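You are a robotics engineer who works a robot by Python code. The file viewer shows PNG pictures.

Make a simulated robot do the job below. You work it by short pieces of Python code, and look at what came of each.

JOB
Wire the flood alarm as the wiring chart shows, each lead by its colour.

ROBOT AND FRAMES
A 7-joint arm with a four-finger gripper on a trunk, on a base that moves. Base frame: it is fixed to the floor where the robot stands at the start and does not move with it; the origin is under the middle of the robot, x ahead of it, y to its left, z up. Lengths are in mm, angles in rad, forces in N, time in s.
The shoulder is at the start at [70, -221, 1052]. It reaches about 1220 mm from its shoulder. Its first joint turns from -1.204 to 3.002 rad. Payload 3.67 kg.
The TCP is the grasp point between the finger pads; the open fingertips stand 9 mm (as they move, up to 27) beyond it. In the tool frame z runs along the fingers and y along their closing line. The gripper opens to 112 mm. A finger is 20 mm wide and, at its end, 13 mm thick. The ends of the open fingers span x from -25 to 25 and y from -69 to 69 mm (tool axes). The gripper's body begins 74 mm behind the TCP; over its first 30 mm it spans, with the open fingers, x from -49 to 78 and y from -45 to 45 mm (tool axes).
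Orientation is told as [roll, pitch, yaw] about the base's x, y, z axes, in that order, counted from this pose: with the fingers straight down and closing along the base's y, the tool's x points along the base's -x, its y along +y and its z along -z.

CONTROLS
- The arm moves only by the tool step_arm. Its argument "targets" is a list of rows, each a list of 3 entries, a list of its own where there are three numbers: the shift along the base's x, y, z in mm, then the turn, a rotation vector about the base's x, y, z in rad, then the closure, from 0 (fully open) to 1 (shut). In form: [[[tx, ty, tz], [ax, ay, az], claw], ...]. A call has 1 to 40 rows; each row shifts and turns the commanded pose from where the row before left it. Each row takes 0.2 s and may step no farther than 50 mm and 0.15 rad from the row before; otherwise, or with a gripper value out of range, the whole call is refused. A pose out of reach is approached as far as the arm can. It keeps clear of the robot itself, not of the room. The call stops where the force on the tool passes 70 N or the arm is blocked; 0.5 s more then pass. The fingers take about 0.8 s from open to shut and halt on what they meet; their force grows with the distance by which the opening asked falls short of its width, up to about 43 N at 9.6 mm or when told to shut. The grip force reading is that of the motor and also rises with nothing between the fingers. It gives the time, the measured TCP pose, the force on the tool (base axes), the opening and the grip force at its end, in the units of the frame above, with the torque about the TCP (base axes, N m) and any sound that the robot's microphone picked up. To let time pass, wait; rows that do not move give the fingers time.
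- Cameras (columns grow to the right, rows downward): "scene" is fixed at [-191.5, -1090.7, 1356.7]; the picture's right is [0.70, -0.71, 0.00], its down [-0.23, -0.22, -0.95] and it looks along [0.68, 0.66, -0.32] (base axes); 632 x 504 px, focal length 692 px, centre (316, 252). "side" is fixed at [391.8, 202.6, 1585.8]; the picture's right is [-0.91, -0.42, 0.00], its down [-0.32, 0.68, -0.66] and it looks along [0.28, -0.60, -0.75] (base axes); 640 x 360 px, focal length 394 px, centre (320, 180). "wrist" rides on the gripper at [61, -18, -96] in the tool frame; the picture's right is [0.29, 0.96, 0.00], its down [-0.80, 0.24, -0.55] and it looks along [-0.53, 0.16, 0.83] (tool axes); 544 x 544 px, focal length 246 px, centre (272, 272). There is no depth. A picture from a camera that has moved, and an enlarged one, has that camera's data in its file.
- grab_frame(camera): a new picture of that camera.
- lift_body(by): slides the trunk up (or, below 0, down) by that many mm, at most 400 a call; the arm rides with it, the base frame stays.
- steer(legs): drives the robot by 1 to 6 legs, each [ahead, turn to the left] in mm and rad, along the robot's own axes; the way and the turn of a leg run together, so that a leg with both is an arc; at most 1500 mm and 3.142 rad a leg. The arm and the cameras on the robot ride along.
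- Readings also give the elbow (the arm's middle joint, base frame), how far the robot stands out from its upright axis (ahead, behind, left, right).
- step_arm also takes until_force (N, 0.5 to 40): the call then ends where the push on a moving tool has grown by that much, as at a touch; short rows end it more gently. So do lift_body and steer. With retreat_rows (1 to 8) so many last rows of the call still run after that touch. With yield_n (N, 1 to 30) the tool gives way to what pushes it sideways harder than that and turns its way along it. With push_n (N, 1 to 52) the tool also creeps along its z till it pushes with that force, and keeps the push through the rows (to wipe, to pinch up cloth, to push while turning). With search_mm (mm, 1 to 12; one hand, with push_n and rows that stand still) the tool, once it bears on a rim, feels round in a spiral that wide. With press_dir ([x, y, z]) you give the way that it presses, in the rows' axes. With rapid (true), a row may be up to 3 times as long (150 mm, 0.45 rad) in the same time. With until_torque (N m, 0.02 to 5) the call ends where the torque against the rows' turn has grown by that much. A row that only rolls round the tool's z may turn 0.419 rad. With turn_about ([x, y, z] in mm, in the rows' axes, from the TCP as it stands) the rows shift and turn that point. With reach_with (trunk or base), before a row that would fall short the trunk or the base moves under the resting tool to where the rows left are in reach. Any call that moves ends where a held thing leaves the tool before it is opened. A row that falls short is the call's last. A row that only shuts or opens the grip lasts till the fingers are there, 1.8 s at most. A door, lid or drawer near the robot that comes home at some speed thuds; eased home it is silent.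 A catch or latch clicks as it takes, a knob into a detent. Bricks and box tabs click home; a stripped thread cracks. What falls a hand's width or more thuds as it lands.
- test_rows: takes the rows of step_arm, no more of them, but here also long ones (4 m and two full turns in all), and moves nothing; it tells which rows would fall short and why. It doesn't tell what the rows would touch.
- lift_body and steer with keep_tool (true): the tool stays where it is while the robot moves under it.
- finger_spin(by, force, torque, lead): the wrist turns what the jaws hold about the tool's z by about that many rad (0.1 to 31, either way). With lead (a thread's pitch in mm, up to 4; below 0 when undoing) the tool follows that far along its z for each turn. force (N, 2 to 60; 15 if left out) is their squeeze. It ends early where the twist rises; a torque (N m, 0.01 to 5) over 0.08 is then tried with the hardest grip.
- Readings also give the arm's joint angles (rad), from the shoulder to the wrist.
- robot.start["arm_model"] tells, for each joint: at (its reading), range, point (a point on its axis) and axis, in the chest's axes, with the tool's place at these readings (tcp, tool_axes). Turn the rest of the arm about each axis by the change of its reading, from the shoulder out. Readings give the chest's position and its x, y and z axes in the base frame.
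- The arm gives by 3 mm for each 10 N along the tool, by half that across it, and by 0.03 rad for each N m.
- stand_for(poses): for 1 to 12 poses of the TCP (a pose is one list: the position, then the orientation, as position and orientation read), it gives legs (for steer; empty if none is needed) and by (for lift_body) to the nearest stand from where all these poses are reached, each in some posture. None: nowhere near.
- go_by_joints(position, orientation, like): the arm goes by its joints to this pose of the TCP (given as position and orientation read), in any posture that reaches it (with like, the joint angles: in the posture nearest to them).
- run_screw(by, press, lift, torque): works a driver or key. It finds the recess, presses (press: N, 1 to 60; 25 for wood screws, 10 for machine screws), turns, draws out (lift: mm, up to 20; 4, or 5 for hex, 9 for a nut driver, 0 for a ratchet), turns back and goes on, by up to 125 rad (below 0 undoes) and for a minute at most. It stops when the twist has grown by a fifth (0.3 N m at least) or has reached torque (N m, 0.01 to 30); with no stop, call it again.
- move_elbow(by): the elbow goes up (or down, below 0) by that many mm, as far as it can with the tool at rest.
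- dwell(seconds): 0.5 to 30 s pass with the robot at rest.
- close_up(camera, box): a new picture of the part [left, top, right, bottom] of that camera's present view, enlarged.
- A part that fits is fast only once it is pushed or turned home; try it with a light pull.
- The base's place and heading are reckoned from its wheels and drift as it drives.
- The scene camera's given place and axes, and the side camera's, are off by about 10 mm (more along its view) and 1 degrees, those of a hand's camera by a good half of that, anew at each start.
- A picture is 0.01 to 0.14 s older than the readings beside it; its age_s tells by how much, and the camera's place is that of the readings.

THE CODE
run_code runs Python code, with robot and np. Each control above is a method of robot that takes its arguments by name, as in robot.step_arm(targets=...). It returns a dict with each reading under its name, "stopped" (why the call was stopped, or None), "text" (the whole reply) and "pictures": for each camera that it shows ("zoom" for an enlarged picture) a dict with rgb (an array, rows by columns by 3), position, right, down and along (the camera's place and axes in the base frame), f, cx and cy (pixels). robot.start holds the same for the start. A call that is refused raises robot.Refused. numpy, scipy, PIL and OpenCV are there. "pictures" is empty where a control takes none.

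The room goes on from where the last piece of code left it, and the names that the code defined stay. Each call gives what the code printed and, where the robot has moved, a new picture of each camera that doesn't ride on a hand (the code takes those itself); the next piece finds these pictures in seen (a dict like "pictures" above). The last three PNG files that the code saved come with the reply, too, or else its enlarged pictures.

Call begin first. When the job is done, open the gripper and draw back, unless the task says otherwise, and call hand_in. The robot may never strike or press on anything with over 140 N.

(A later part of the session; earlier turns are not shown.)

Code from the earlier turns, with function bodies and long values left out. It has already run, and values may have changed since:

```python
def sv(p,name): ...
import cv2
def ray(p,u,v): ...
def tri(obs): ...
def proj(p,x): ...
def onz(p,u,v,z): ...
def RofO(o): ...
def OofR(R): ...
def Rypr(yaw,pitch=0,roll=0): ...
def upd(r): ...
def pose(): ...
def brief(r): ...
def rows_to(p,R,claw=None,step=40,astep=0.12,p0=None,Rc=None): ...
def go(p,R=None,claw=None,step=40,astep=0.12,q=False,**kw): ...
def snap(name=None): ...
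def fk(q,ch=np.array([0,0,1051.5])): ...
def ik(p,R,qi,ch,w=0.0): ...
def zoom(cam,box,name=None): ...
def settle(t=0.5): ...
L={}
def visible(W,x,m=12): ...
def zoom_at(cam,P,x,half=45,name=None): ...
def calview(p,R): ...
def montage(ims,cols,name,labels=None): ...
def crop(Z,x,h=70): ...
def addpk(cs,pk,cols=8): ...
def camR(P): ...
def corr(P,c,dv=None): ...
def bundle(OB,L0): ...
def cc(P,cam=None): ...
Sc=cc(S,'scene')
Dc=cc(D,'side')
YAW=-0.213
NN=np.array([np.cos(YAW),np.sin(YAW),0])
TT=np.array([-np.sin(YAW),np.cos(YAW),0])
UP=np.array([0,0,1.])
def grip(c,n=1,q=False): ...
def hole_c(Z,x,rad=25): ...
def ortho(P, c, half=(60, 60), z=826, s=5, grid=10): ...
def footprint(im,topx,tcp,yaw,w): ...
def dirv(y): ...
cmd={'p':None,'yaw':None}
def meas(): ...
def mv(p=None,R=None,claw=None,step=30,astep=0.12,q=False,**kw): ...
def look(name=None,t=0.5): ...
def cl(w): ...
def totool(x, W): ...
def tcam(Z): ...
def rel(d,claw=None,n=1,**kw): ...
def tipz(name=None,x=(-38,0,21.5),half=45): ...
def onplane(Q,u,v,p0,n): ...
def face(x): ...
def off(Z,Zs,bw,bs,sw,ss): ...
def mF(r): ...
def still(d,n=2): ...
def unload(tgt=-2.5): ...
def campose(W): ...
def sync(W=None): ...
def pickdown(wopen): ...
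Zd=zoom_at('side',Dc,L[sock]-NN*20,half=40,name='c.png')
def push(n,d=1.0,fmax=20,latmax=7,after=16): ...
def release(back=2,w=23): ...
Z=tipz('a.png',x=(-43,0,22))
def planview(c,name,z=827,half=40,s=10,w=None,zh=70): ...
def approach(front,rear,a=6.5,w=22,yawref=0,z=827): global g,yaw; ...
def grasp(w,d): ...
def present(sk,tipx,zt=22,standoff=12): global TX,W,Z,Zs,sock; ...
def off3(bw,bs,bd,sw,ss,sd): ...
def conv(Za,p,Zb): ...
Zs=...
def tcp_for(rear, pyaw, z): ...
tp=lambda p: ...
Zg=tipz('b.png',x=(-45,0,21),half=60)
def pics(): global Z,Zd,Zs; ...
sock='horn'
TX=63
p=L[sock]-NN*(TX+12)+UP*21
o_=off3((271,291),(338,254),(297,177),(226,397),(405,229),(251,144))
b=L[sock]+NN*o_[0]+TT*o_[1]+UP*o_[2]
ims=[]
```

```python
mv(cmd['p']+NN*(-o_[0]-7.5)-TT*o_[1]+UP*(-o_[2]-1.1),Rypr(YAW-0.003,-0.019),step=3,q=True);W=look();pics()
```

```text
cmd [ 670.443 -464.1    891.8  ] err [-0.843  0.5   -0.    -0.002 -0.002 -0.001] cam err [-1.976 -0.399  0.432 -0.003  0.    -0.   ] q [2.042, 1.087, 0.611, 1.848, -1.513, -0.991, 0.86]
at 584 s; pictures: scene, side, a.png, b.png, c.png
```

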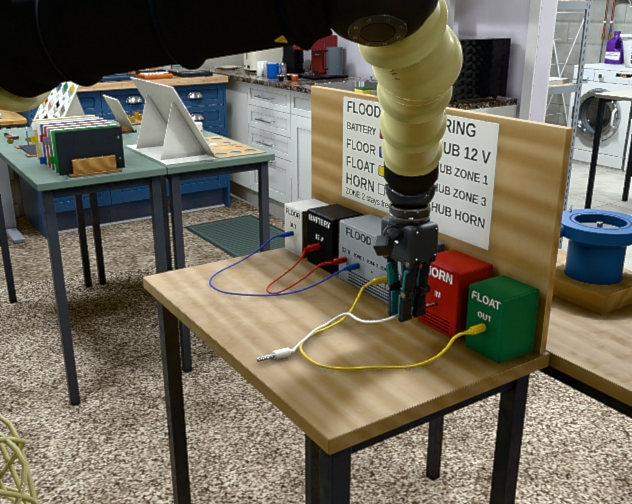

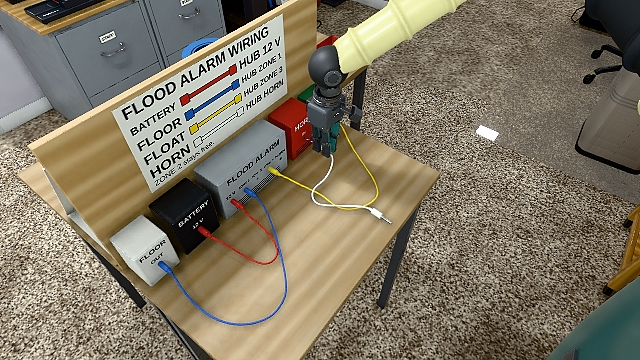

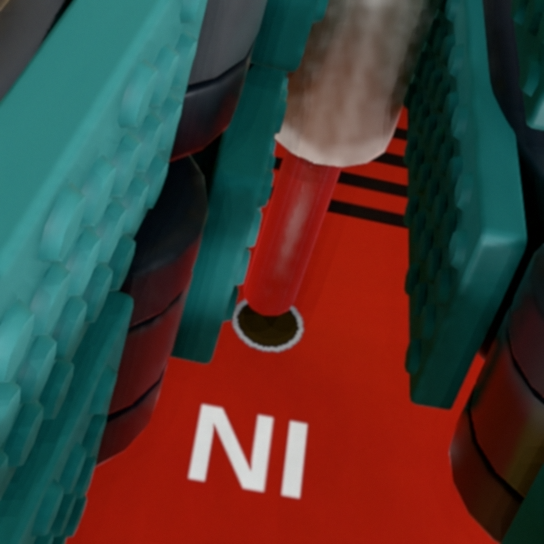

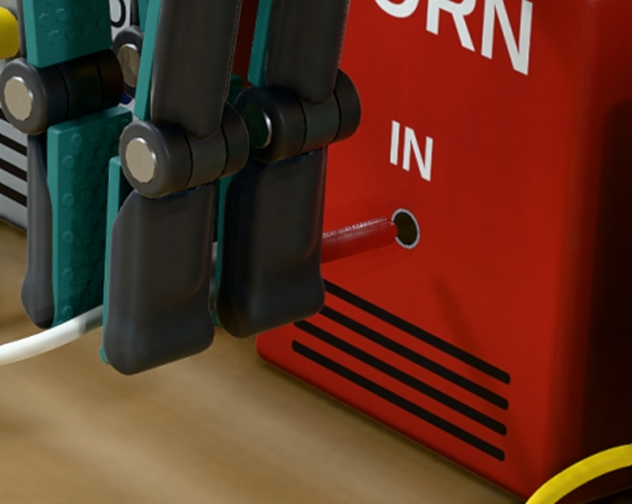

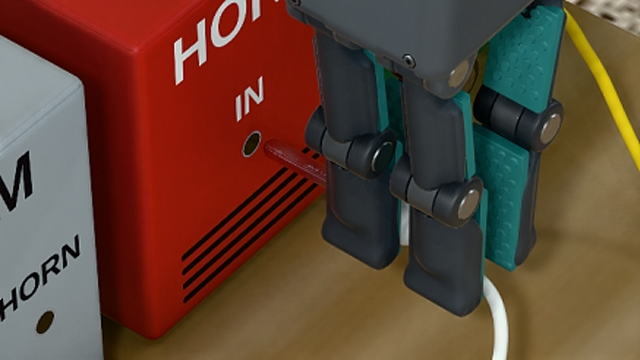

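```python
o_=off3((271,291),(384,234),(273,151),(268,322),(405,229),(251,144))
rel(NN*1-TT*o_[1]*0.8-UP*o_[2]*0.8)
def push(n,d=1.0,fmax=20,latmax=7,after=16,k=0.15):
    snapped=False;F=np.zeros(3)
    for i in range(n):
        lat=np.where(np.abs(F[1:])>1.5,np.clip(F[1:]*k,-0.6,0.6),0)
        r=still(NN*d+TT*lat[0]+UP*lat[1]);F=mF(r);P=face(np.array(r['position']))
        print(i,'gap %.1f'%(face(L[sock])[0]-P[0]),P[1:],'F',F,'M',r['moment'],'w',r['grip_width'],r['stopped'] or '',r.get('heard',''))
        snapped|=bool(r.get('heard'))
        if -F[0]>(after if snapped else fmax) or np.hypot(F[1],F[2])>latmax or r['stopped']: break
    return snapped
push(18,fmax=7)
W=look();pics()
```

```text
ball-socket (n,t,z) [-7.295 -1.057  1.084] [0.46, 0.27, 0.41] [0.59, 0.4, 0.36] ball tool [-58.169   0.914  22.343]
t 584.6 pos [670.7, -462.2, 890.2] ori [-0.002, -0.019, -0.217] F [-0.4, 0.8, -0.3] M [-0.01, 0.04, -0.04] w 13.8 gf 38.2 stop None
0 gap 62.6 [-310.732  890.3  ] F [-0.152  0.09  -0.16 ] M [0.01, 0.0, 0.0] w 13.8  
1 gap 61.2 [-309.395  889.7  ] F [ 0.217 -0.106 -0.33 ] M [0.01, -0.03, 0.01] w 13.8  
2 gap 60.4 [-309.833  891.7  ] F [-0.078 -0.252  0.2  ] M [0.0, 0.03, 0.02] w 13.8  
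3 gap 59.4 [-310.544  890.2  ] F [-0.025  0.496 -0.04 ] M [0.01, -0.01, -0.02] w 13.8  
4 gap 58.6 [-309.963  890.   ] F [ 0.589  0.209 -0.05 ] M [0.01, -0.04, -0.01] w 13.8  
5 gap 57.3 [-309.059  890.5  ] F [-1.473 -0.523  0.67 ] M [-0.02, -0.02, 0.0] w 13.8  
6 gap 56.5 [-310.224  890.2  ] F [-2.631 -2.216  1.72 ] M [-0.07, -0.08, -0.11] w 13.8  
7 gap 55.5 [-309.503  889.7  ] F [-0.022 -1.601  0.02 ] M [0.0, -0.03, -0.02] w 13.8  
8 gap 55.0 [-311.73  890.6 ] F [-0.038 -0.96   0.09 ] M [-0.01, 0.0, -0.07] w 13.8  
9 gap 53.5 [-310.588  890.4  ] F [-0.581 -0.248 -0.61 ] M [-0.02, 0.04, -0.01] w 13.8  
10 gap 52.5 [-310.572  889.7  ] F [ 0.234 -0.277  0.28 ] M [0.04, 0.02, -0.02] w 13.8  
11 gap 51.8 [-308.895  891.   ] F [ 0.047 -0.215 -0.16 ] M [0.0, 0.04, -0.02] w 13.8  
12 gap 50.6 [-310.995  891.5  ] F [-0.856 -0.727 -0.66 ] M [0.01, 0.08, -0.04] w 13.8  
13 gap 50.6 [-310.171  889.9  ] F [-3.204 -3.067  0.78 ] M [-0.05, -0.02, -0.16] w 13.8  
14 gap 50.3 [-310.617  890.2  ] F [-2.762 -0.331 -0.96 ] M [0.0, 0.15, -0.04] w 13.8  
15 gap 49.0 [-311.264  891.7  ] F [-4.777  0.42  -1.18 ] M [0.05, 0.17, 0.02] w 13.8  
16 gap 47.8 [-311.814  890.9  ] F [-3.64  -0.767 -1.15 ] M [0.04, 0.18, -0.05] w 13.8  
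17 gap 46.8 [-310.366  890.7  ] F [-3.958  0.229 -1.53 ] M [0.06, 0.16, -0.01] w 13.8  
cmd [ 688.975 -468.299  891.191] err [-1.175  1.999 -0.491  0.001  0.003  0.005] cam err [-1.686  1.35  -0.084  0.001  0.004  0.006] q [2.025, 1.054, 0.62, 1.794, -1.47, -0.984, 0.819]
at 598 s; pictures: scene, side, a.png, b.png, c.png
```

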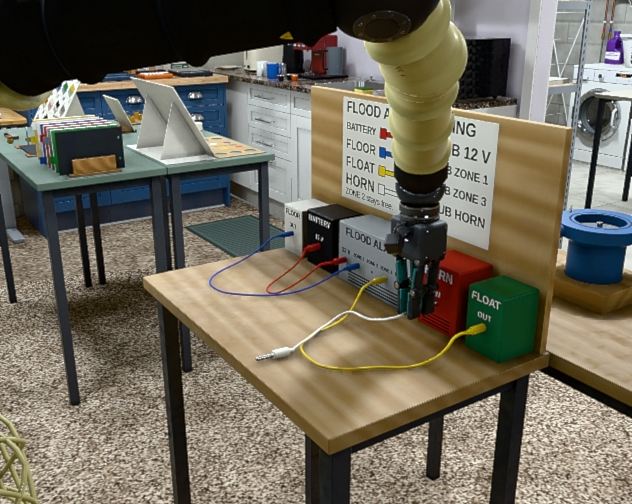

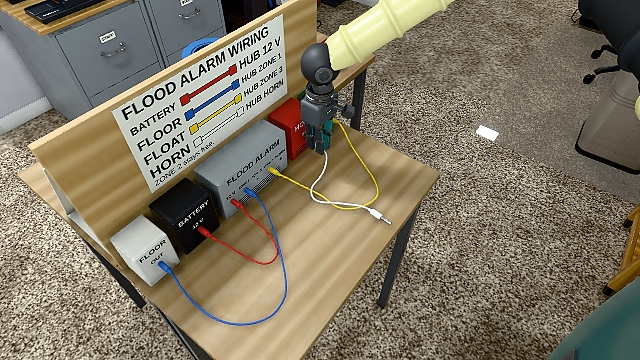

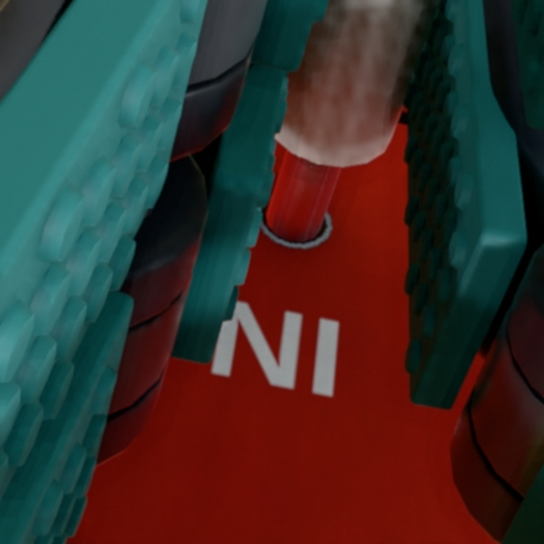

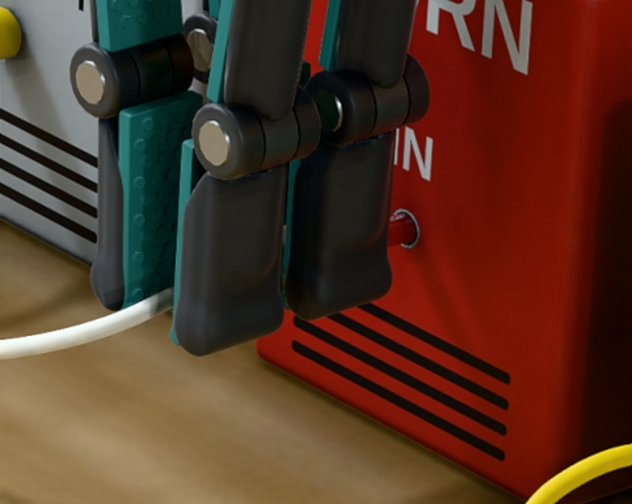

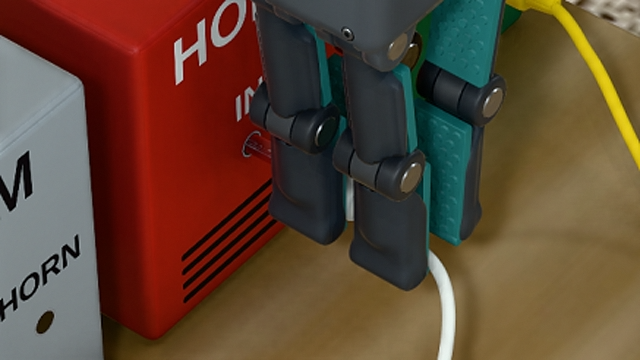

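```python
sn=push(32,fmax=22,after=15);print(sn)
if sn:
    release(2,w=24)
    Zs=zoom_at('scene',Sc,L[sock]-NN*20,half=40,name='a.png')
    mv([490,-350,950],Rypr(YAW),claw=0.0,q=True);mv([490,-350,900],q=True);W=look('b.png');sync()
    c=np.array([500,-355,828.]);tw=planview(c,'c.png',z=828,half=70,s=6,zh=130)
```

```text
0 gap 45.0 [-309.671  890.7  ] F [-3.505  0.736 -1.9  ] M [0.01, 0.1, -0.03] w 13.8  
1 gap 42.7 [-311.734  891.1  ] F [-3.326 -0.423 -0.12 ] M [0.0, 0.07, -0.02] w 13.8  
2 gap 43.7 [-310.633  891.1  ] F [-5.769 -1.33   0.73 ] M [-0.01, 0.01, -0.07] w 13.8  
3 gap 43.4 [-310.548  891.2  ] F [-6.955 -1.903  0.72 ] M [-0.05, 0.04, -0.13] w 13.8  
4 gap 42.9 [-310.247  890.5  ] F [-7.347 -2.786  1.48 ] M [-0.01, 0.07, -0.11] w 13.8  
5 gap 42.7 [-310.91  891.5 ] F [-8.607 -1.217  0.9  ] M [-0.01, 0.07, -0.11] w 13.8  
6 gap 42.1 [-311.097  891.5  ] F [-10.414  -0.288   1.03 ] M [0.06, 0.07, -0.01] w 13.8  
7 gap 41.6 [-311.599  891.   ] F [-12.21   0.49   0.93] M [0.03, 0.12, 0.01] w 13.8  
8 gap 40.5 [-309.718  891.1  ] F [-13.6     0.107   0.66 ] M [0.02, 0.11, -0.02] w 13.8  
9 gap 37.9 [-310.601  890.4  ] F [-11.996   0.495   0.87 ] M [0.05, 0.15, -0.02] w 13.8  
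10 gap 38.6 [-311.356  891.3  ] F [-11.669   1.303   0.29 ] M [0.03, 0.11, -0.01] w 13.8  
11 gap 38.3 [-311.39  891.5 ] F [-12.165   1.799  -1.31 ] M [0.07, 0.17, 0.04] w 13.8  
12 gap 37.4 [-311.2  892.1] F [-12.156   0.573  -1.3  ] M [0.06, 0.22, -0.03] w 13.8  
13 gap 34.4 [-310.957  891.   ] F [-11.21    0.931   0.65 ] M [0.02, 0.13, 0.01] w 13.8  
14 gap 33.9 [-311.068  891.2  ] F [-12.237   2.224  -1.28 ] M [0.03, 0.19, 0.04] w 13.8  
15 gap 33.7 [-309.887  891.3  ] F [-12.686   0.09   -1.15 ] M [0.04, 0.22, 0.04] w 13.8  
16 gap 32.1 [-310.059  891.1  ] F [-10.818  -0.079   1.44 ] M [0.05, 0.08, -0.02] w 13.8  snap
17 gap 30.9 [-310.098  889.3  ] F [-10.998  -0.946   2.11 ] M [0.0, 0.07, -0.04] w 13.8  
18 gap 30.8 [-310.077  889.4  ] F [-13.903  -0.951  -0.63 ] M [0.01, 0.09, -0.06] w 13.8  
19 gap 30.8 [-310.077  889.4  ] F [-16.232   0.214   1.82 ] M [0.0, 0.1, -0.02] w 13.8  
True
unl 3 [ 786.83  -310.077  889.3  ] [-7.797 -1.134 -0.44 ] None
unl 1.3 [ 786.732 -310.098  889.2  ] [-2.839 -0.072 -0.74 ] None
unl 0.7 [ 786.711 -310.     889.1  ] [-0.321 -1.4   -0.76 ] None
t 615.7 pos [703.0, -468.4, 889.5] ori [-0.002, -0.019, -0.214] F [1.1, 0.2, 0.3] M [-0.01, 0.02, -0.01] w 23.5 gf 0.0 stop None
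t 617.7 pos [700.2, -469.3, 936.2] ori [-0.002, -0.019, -0.214] F [0.1, -0.2, -0.9] M [0.01, 0.0, 0.0] w 23.5 gf 0.1 stop None
cmd [ 662.54  -462.684  951.223] err [-0.54  -0.016 -0.223 -0.002  0.     0.002] cam err [-0.29   1.221  1.381 -0.002 -0.001  0.003] q [2.138, 1.131, 0.627, 1.894, -1.487, -1.093, 0.848]
cmd [ 490. -350.  900.] err [-0.3    2.4   -0.7   -0.003  0.002  0.001] cam err [-0.011  1.995  0.361 -0.004  0.     0.001] q [2.115, 1.187, 0.534, 2.323, -1.796, -1.061, 1.306]
at 622 s; pictures: scene, side, a.png, b.png, c.png
```

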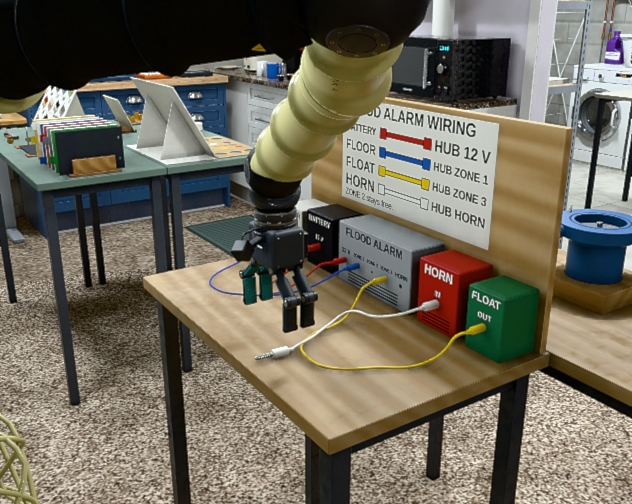

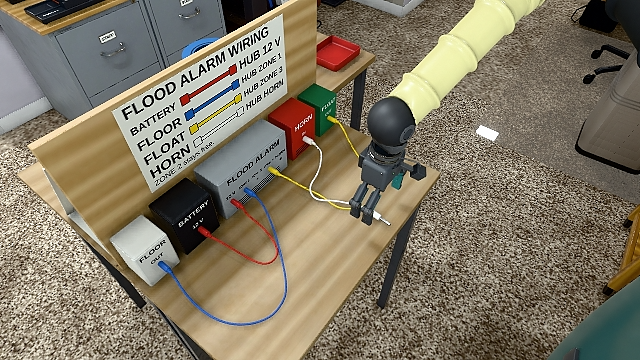

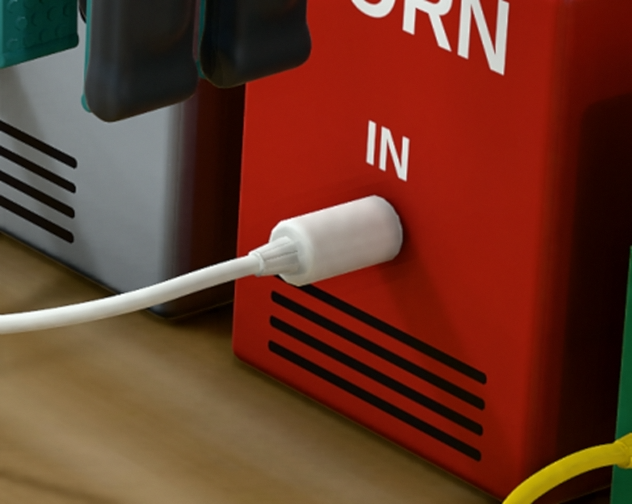

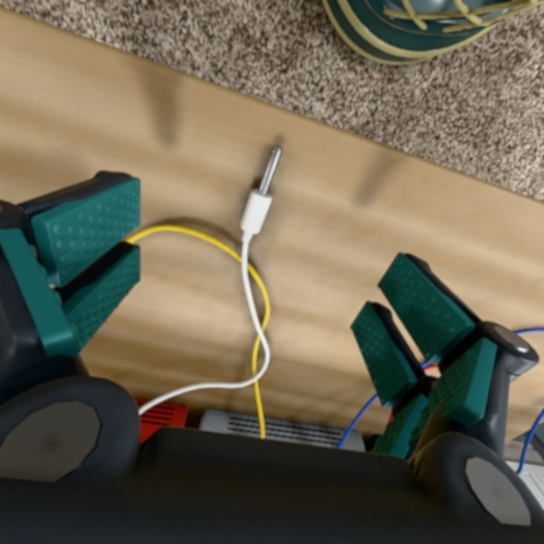

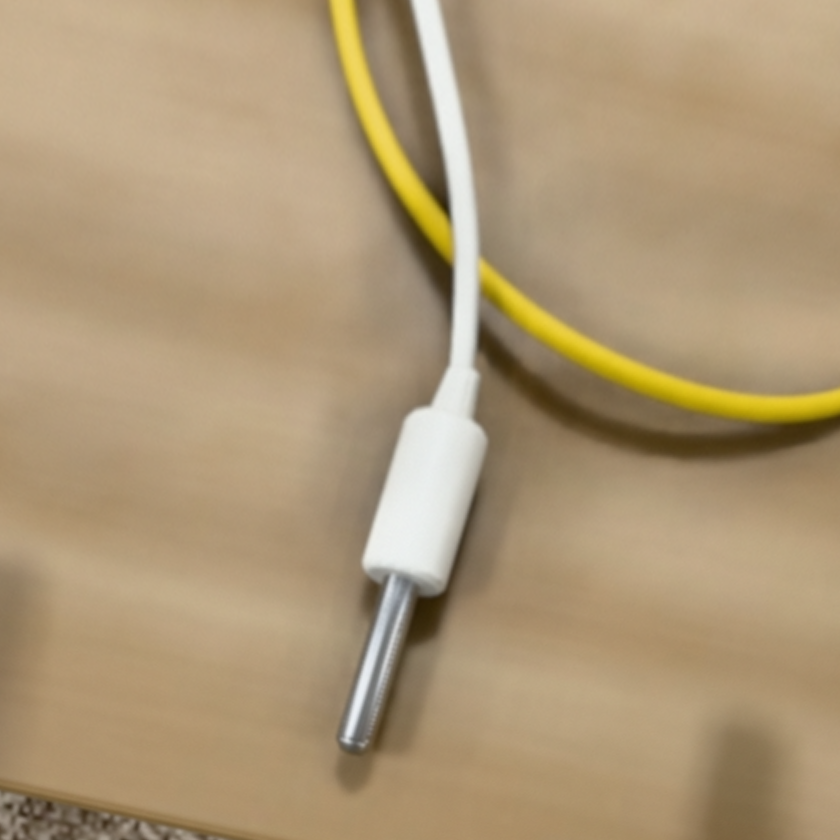

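```python
pb,pt=tw(402,577),tw(353,748);ax=(pt-pb)/np.linalg.norm(pt-pb);print(pb,pt,np.linalg.norm(pt-pb))
yaw=np.arctan2(ax[1],ax[0]);g=pb+ax*(7+25);print(yaw,g)
mv([480,-345,925],Rypr(1.3),claw=cl(40),q=True);mv([g[0],g[1],925],Rypr(yaw),claw=cl(15),q=True);W=look();sync()
mv([g[0],g[1],872],Rypr(yaw),q=True,step=15);W=look('b.png')
tw=planview(g-dirv(yaw)*25,'a.png',w=15,z=828,zh=90)
```

```text
[ 473.833 -352.     828.   ] [ 445.333 -343.833  828.   ] 29.646997224751864
2.8625207939659667 [ 443.071 -343.185  828.   ]
cmd [ 443.071 -343.185  925.   ] err [ 1.529 -2.315 -1.8   -0.001 -0.005 -0.004] cam err [ 1.317 -2.171 -1.985 -0.004 -0.006 -0.004] q [2.356, 1.164, 0.283, 2.435, -1.812, -1.005, -1.707]
cmd [ 443.071 -343.185  872.   ] err [-1.571 -0.815 -0.7    0.005  0.005  0.005] cam err [-1.997 -0.355 -1.382  0.004  0.     0.005] q [2.201, 1.114, 0.302, 2.395, -1.918, -0.915, -1.641]
at 631 s; pictures: scene, side, b.png, a.png
```

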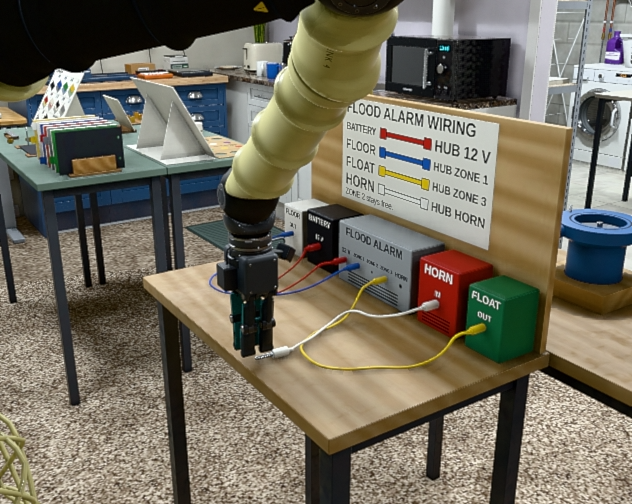

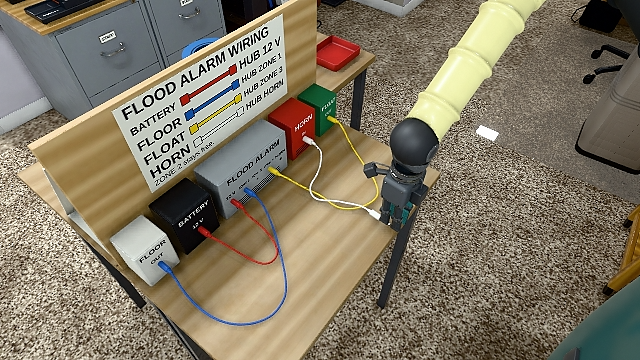

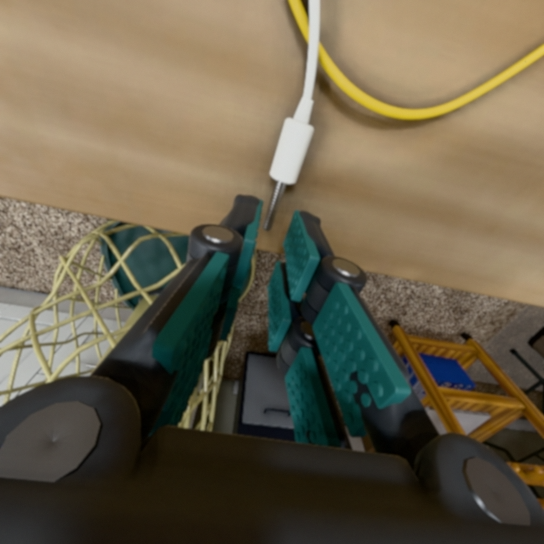

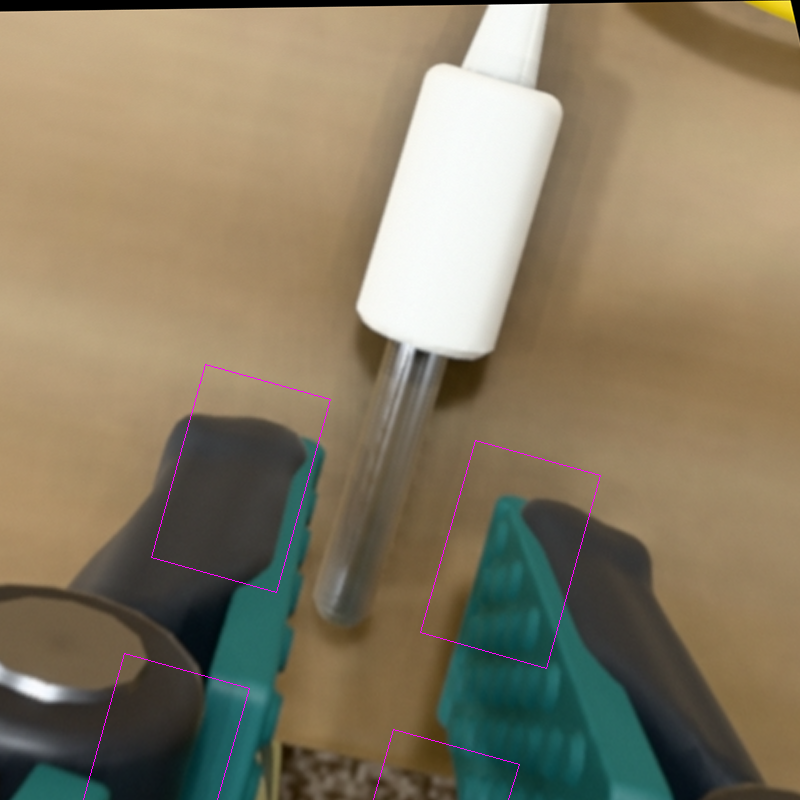

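```python
rel([2.0,0.2,0])
pickdown(15);grip(cl(9),q=True);grip(cl(1),2);W=look('a.png');sync()
mv(cmd['p']+[10,0,48],step=8,q=True)
mv(tcp_for([525,-325],2.1,900),Rypr(2.1),step=10,astep=0.08,q=True)
mv(tcp_for([560,-288],1.4,890),Rypr(1.4),step=10,astep=0.08,q=True)
mv(tcp_for([560,-285],1.4,858),step=8,q=True);W=look('b.png')
zoom_at('scene',Sc,[590,-330,840],half=90,name='c.png');
```

```text
t 631.3 pos [442.6, -343.1, 871.1] ori [-0.003, -0.006, 2.868] F [-0.2, 0.5, -0.1] M [0.02, 0.03, -0.02] w 15.4 gf 0.0 stop None
t 635.8 pos [444.3, -343.2, 847.0] ori [-0.003, -0.004, 2.868] F [0.1, -0.5, 1.7] M [-0.01, -0.06, 0.01] w 15.4 gf 0.1 stop stopped in row 16: the force on the tool changed by as much as was asked; the commanded pose now lies on the row's line, as far along as the tool got
t 636.5 pos [444.5, -342.6, 848.8] ori [-0.003, -0.006, 2.868] F [0.0, 0.3, 0.2] M [0.02, -0.01, 0.04] w 15.4 gf 0.0 stop None
t 637.8 pos [445.3, -342.4, 847.4] ori [-0.006, -0.004, 2.865] F [0.1, -0.6, 0.8] M [-0.01, -0.02, -0.06] w 6.3 gf 41.3 stop None
cmd [ 444.3 -343.2  848. ] err [ 1.     0.8   -0.6    0.007  0.002  0.002] cam err [-0.873 -0.03   0.481  0.008  0.003  0.006] q [2.136, 1.087, 0.314, 2.367, -1.958, -0.878, -1.613]
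cmd [ 571.728 -217.004  858.   ] err [-0.028  0.904  0.8    0.003  0.011  0.   ] cam err [ 0.293  0.729  1.224  0.006  0.008 -0.002] q [1.911, 0.773, 0.679, 2.147, -1.712, -0.899, -0.091]
at 647 s; pictures: scene, side, a.png, b.png, c.png
```

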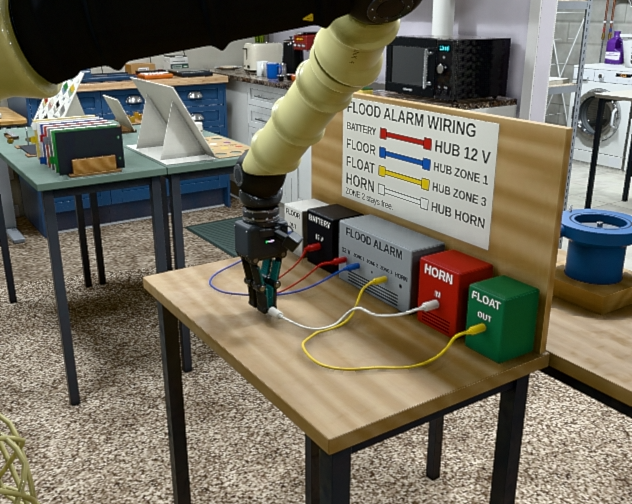

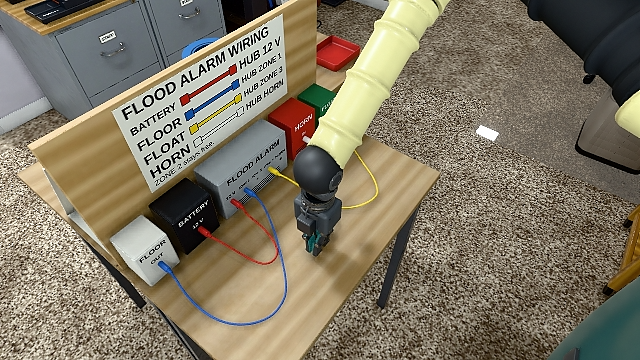

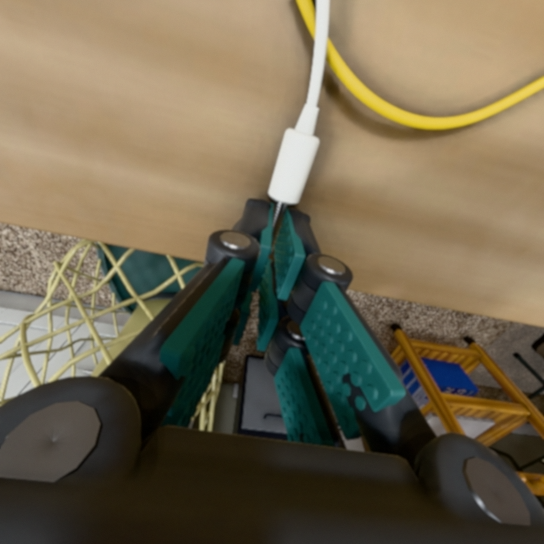

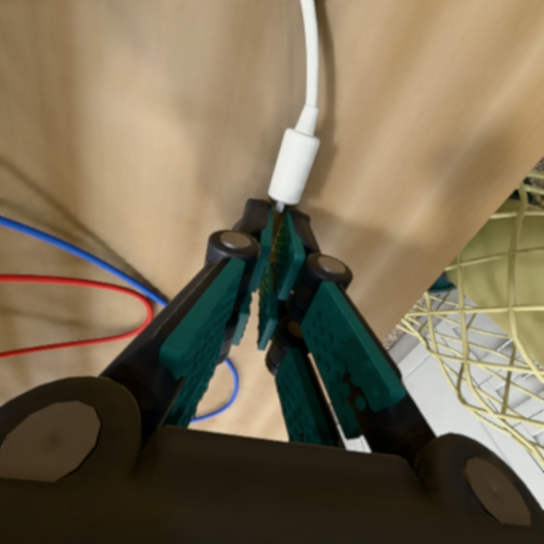

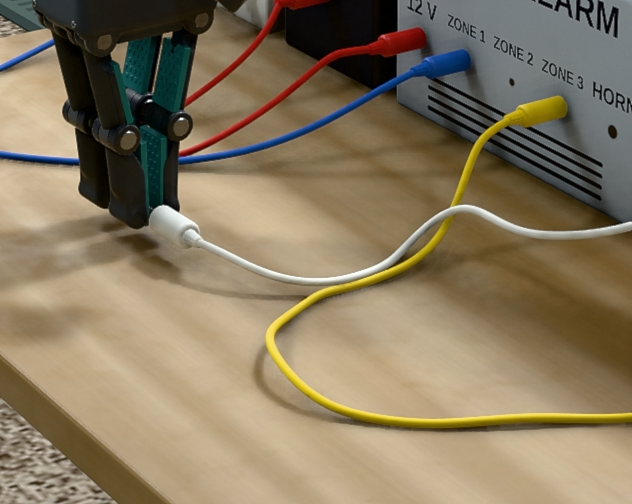

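```python
rel([0,0,-14],n=28,until_force=2.5);rel([0,0,0.5])
grip(cl(10),q=True);grip(cl(18),2)
mv(cmd['p']+UP*48,step=10,q=True);mv([560,-275,895],claw=0.5,q=True);W=look('b.png');sync()
c=np.array([562,-270,828.]);tw=planview(c,'c.png',z=828,half=50,s=8,zh=90)
```

```text
t 652.0 pos [571.6, -218.0, 846.7] ori [0.011, -0.001, 1.4] F [-0.2, -0.2, 0.4] M [-0.03, 0.03, 0.03] w 6.3 gf 42.0 stop stopped in row 24: the force on the tool changed by as much as was asked; the commanded pose now lies on the row's line, as far along as the tool got
t 652.5 pos [571.5, -216.0, 848.2] ori [0.009, -0.001, 1.4] F [-0.4, 0.6, 0.8] M [0.03, 0.01, -0.01] w 6.3 gf 41.3 stop None
t 654.1 pos [572.3, -217.2, 847.0] ori [0.003, 0.002, 1.4] F [0.3, -0.1, 0.2] M [0.0, -0.01, 0.0] w 18.2 gf 0.1 stop None
cmd [ 560. -275.  895.] err [-0.1    1.4    0.    -0.002  0.002  0.001] cam err [ 0.684  1.524  0.688 -0.001  0.003 -0.001] q [2.021, 0.911, 0.625, 2.199, -1.684, -0.948, -0.208]
at 657 s; pictures: scene, side, b.png, c.png
```

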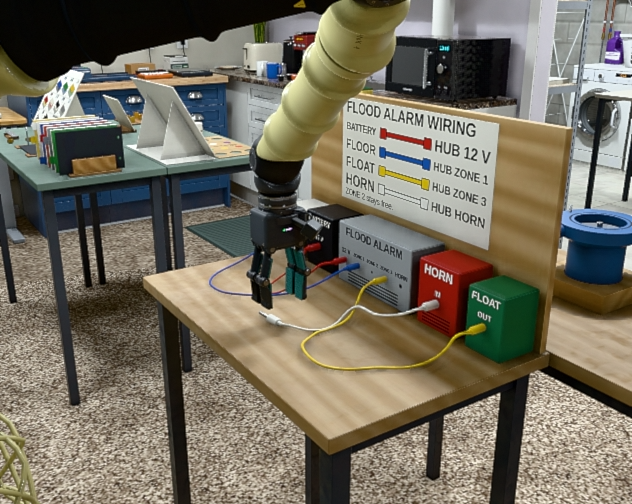

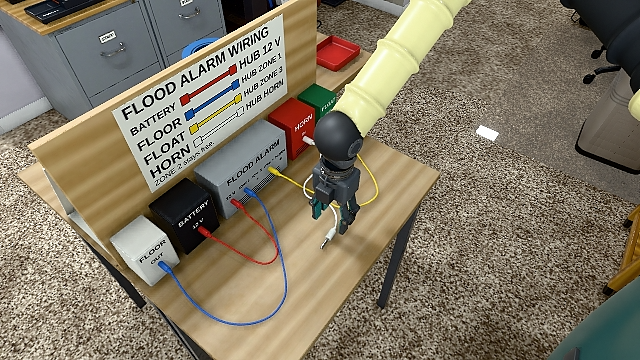

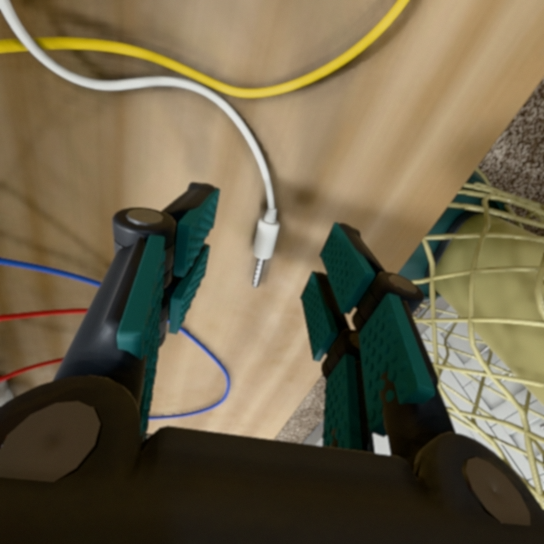

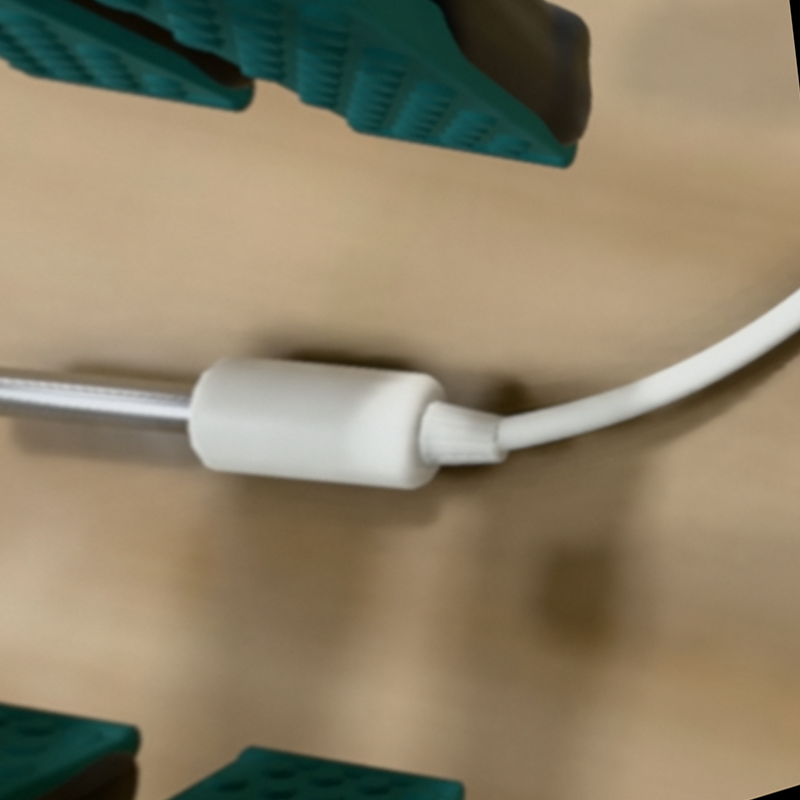

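```python
fr,re_=tw(211,413),tw(430,432);ax=(fr-re_)/np.linalg.norm(fr-re_);cen=fr-ax*16.5
yaw=np.arctan2(ax[1],ax[0])+0.1;g=cen-dirv(yaw)*15;print(yaw,g)
mv([g[0],g[1],872],Rypr(yaw),claw=cl(28),q=True,step=15);grip(cl(28),q=True);W=look()
tw=planview(g+dirv(yaw)*5,'d.png',w=28,z=828)
pc,_=campose(W);e=g[:2]-pc[:2];print(e)
rel([e[0]*0.6,e[1]*0.6,0])
pickdown(28);W=look();tipz('a.png',x=(-25,0,21),half=75)
for w in (22,17.5): grip(cl(w),q=True)
grip(cl(4.5),2);W=look();sync()
Zg=tipz('b.png',x=(-45,0,21),half=60)
```

```text
1.5842550324513367 [ 559.151 -277.812  828.   ]
cmd [ 559.151 -277.812  872.   ] err [ 0.149 -0.488 -0.6   -0.001  0.005 -0.007] cam err [-1.072 -1.099  0.068 -0.     0.004 -0.008] q [1.988, 0.904, 0.609, 2.183, -1.721, -0.918, -0.372]
[1.072 1.099]
t 659.2 pos [559.1, -277.1, 871.3] ori [0.006, 0.001, 1.577] F [-0.9, -0.2, 0.3] M [-0.02, -0.02, 0.0] w 28.3 gf 0.1 stop None
t 663.9 pos [560.8, -276.4, 847.9] ori [0.005, 0.001, 1.577] F [0.1, 0.2, 1.4] M [0.0, -0.04, 0.0] w 28.3 gf 0.1 stop stopped in row 17: the force on the tool changed by as much as was asked; the commanded pose now lies on the row's line, as far along as the tool got
t 664.6 pos [561.6, -277.0, 848.7] ori [0.006, 0.001, 1.577] F [0.2, -0.2, 0.7] M [0.0, -0.01, 0.0] w 28.3 gf 0.0 stop None
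cmd [ 560.8 -276.4  848.9] err [ 0.8   -0.6   -0.1   -0.001  0.005 -0.007] cam err [-0.226  0.154 -0.034 -0.001  0.005 -0.008] q [1.95, 0.878, 0.599, 2.159, -1.751, -0.883, -0.351]
t 667.0 pos [560.6, -276.9, 848.3] ori [0.004, -0.002, 1.585] F [0.6, 0.0, 0.2] M [0.02, 0.02, -0.03] w 14.5 gf 38.3 stop None
cmd [ 560.8 -276.4  848.9] err [-0.2   -0.5   -0.6    0.002  0.004  0.001] cam err [-0.487 -1.007  0.962  0.001  0.004 -0.   ] q [1.95, 0.88, 0.597, 2.159, -1.749, -0.881, -0.363]
at 668 s; pictures: scene, side, d.png, a.png, b.png
```

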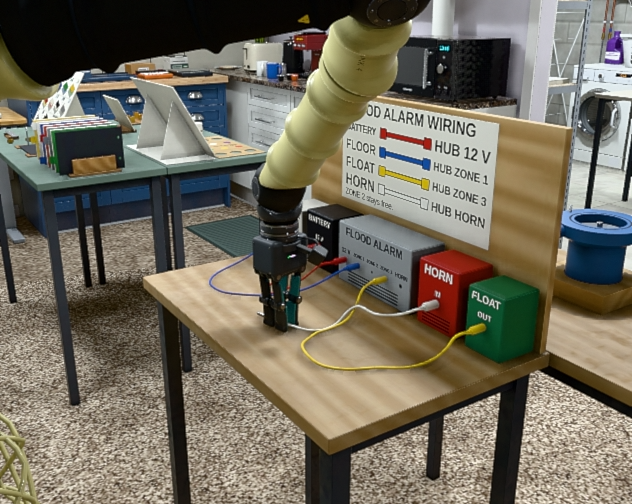

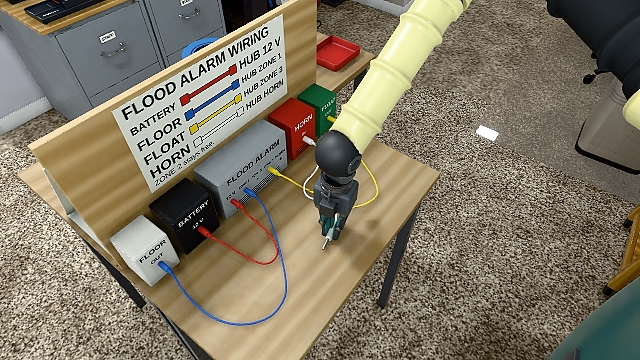

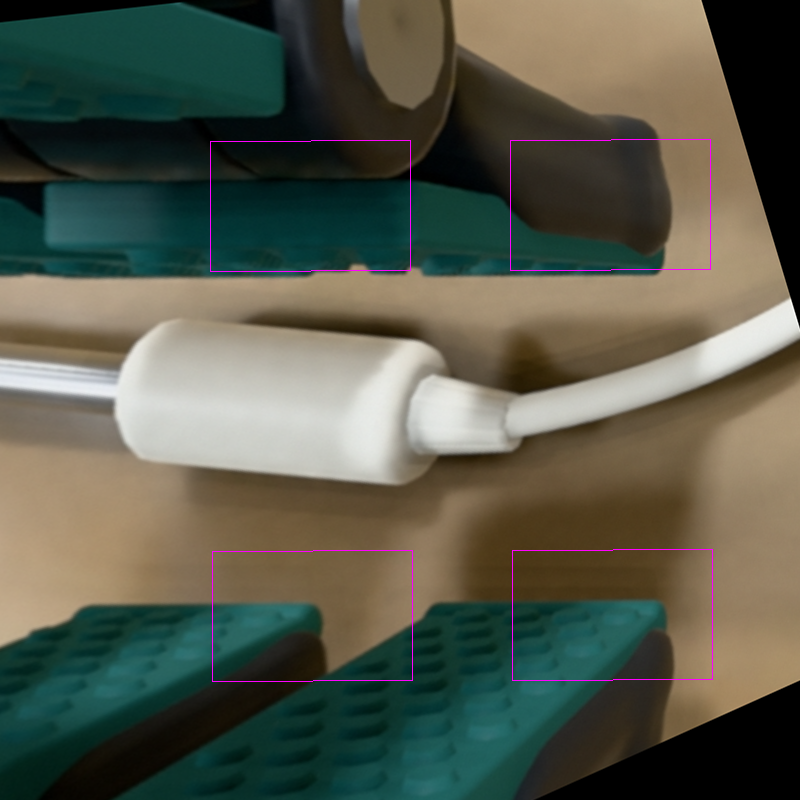

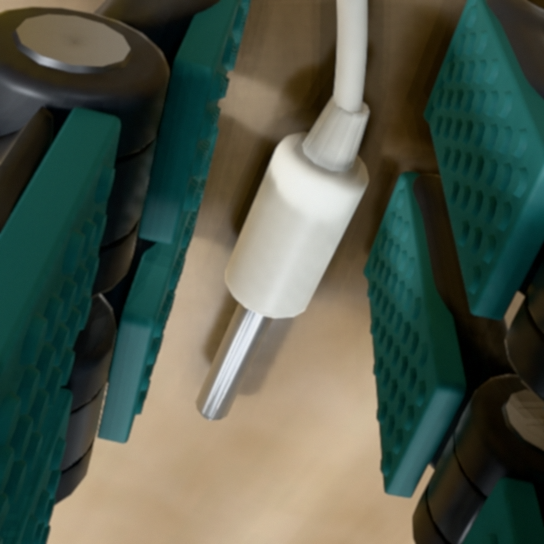

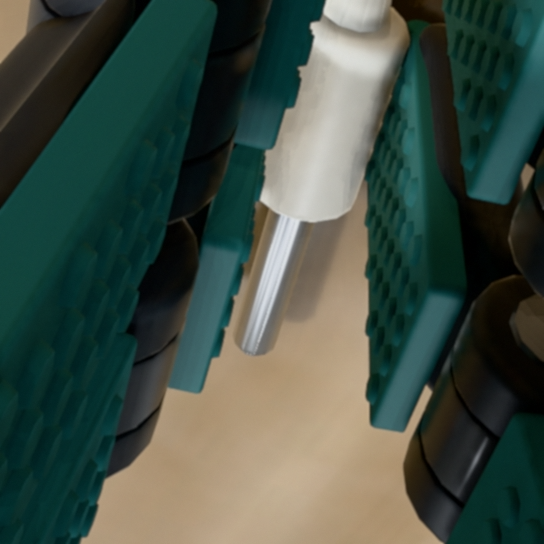

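```python
mv(cmd['p']+UP*65,step=10,q=True);mv([610,-320,918],Rypr(0.6),step=10,astep=0.08,q=True)
sock='hhorn';TX=62;p=L[sock]-NN*(TX+12)+UP*21
mv(p-NN*10+UP*22,Rypr(YAW),step=10,astep=0.08,q=True);W=look('d.png');sync();mv(p,Rypr(YAW),step=6,q=True);W=look();pics();print(conv(Zg,(256,337),Z))
```

```text
cmd [ 671.382 -366.598  913.103] err [-0.582  0.498  0.297  0.003  0.001 -0.   ] cam err [ 1.004 -0.272  1.755  0.003  0.002  0.001] q [2.037, 0.948, 0.639, 1.915, -1.471, -0.977, 1.019]
cmd [ 681.156 -368.712  891.103] err [-1.856 -0.288 -1.803 -0.004 -0.004 -0.007] cam err [ 0.173 -0.892 -0.868 -0.002 -0.004 -0.008] q [1.998, 0.922, 0.628, 1.88, -1.484, -0.937, 1.03]
(269.11502516175415, 301.10950754852627)
at 678 s; pictures: scene, side, a.png, b.png, c.png
```

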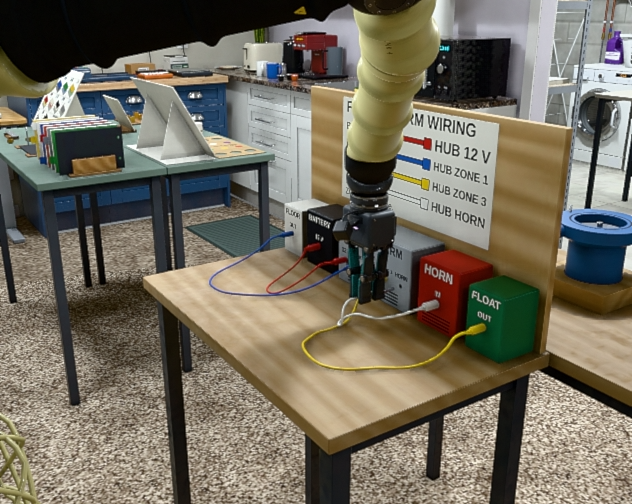

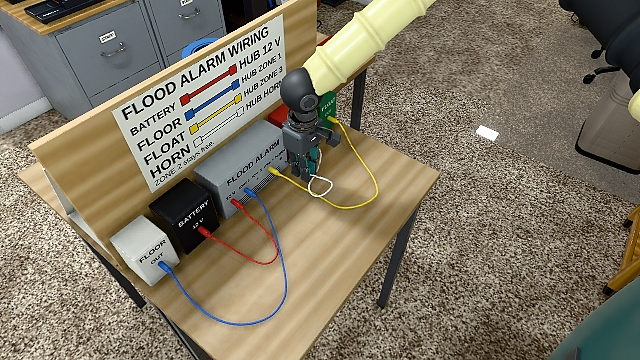

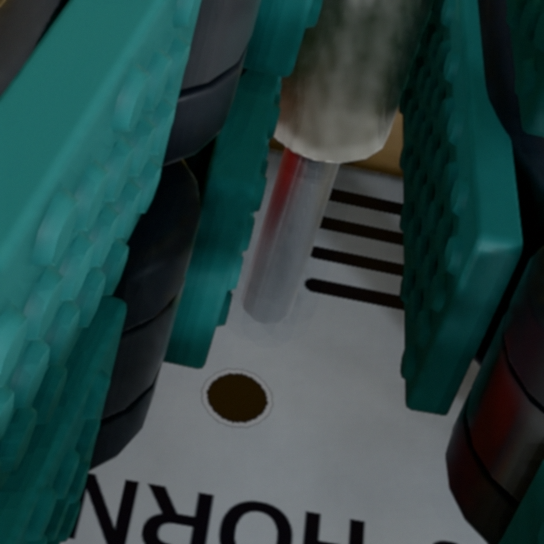

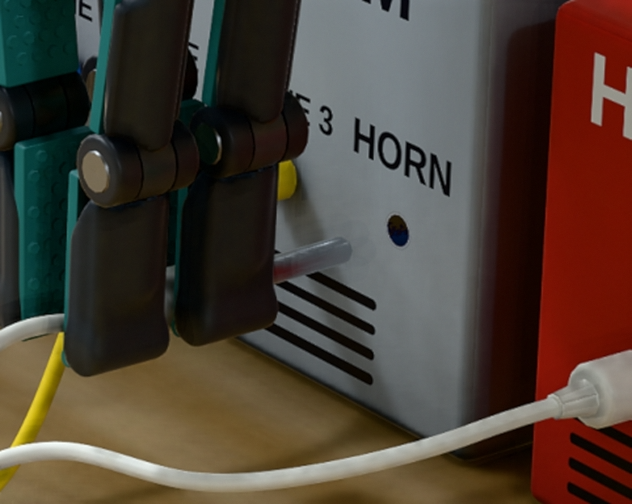

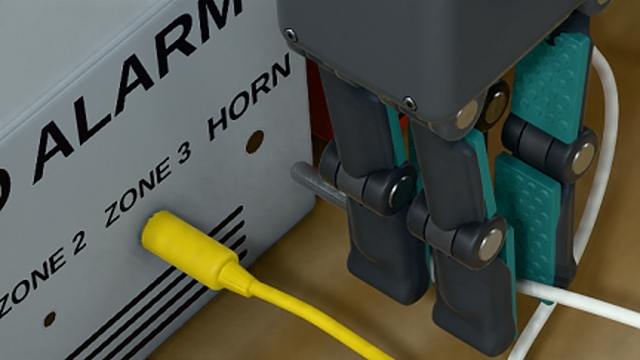

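```python
o_=off3((269,299),(338,251),(301,173),(237,398),(398,231),(255,141))
b=L[sock]+NN*o_[0]+TT*o_[1]+UP*o_[2]
ims=[]
for P in (Z,Zs,Zd):
    Q=cc(P);im=P['rgb'].copy();a0=proj(Q,b);a1=proj(Q,b-NN*45)
    cv2.line(im,tuple(np.int32(a0)),tuple(np.int32(a1)),(0,255,0),1)
    im=cv2.getRectSubPix(im,(200,200),tuple(map(float,proj(Q,b-NN*10))));ims.append(cv2.resize((255*(im/255.)**0.7).astype(np.uint8),(400,400),interpolation=cv2.INTER_CUBIC))
mv(cmd['p']+NN*(-o_[0]-7.5)-TT*(o_[1]+0.2)+UP*(-o_[2]),Rypr(YAW+0.004,0),step=3,q=True);W=look();pics()
montage(ims,3,'d.png');sv(Z,'a.png');sv(Zs,'b.png')
```

```text
ball-socket (n,t,z) [-17.229   0.425  -1.168] [0.95, 0.42, 0.58] [0.66, 0.38, 0.33] ball tool [-56.31    1.311  21.173]
cmd [ 690.533 -371.38   892.27 ] err [-0.533 -0.42  -2.27  -0.003 -0.003 -0.002] cam err [-2.526 -0.22   0.144 -0.002 -0.002 -0.002] q [1.995, 0.913, 0.634, 1.857, -1.466, -0.937, 1.0]
at 679 s; pictures: scene, side, d.png, a.png, b.png
```

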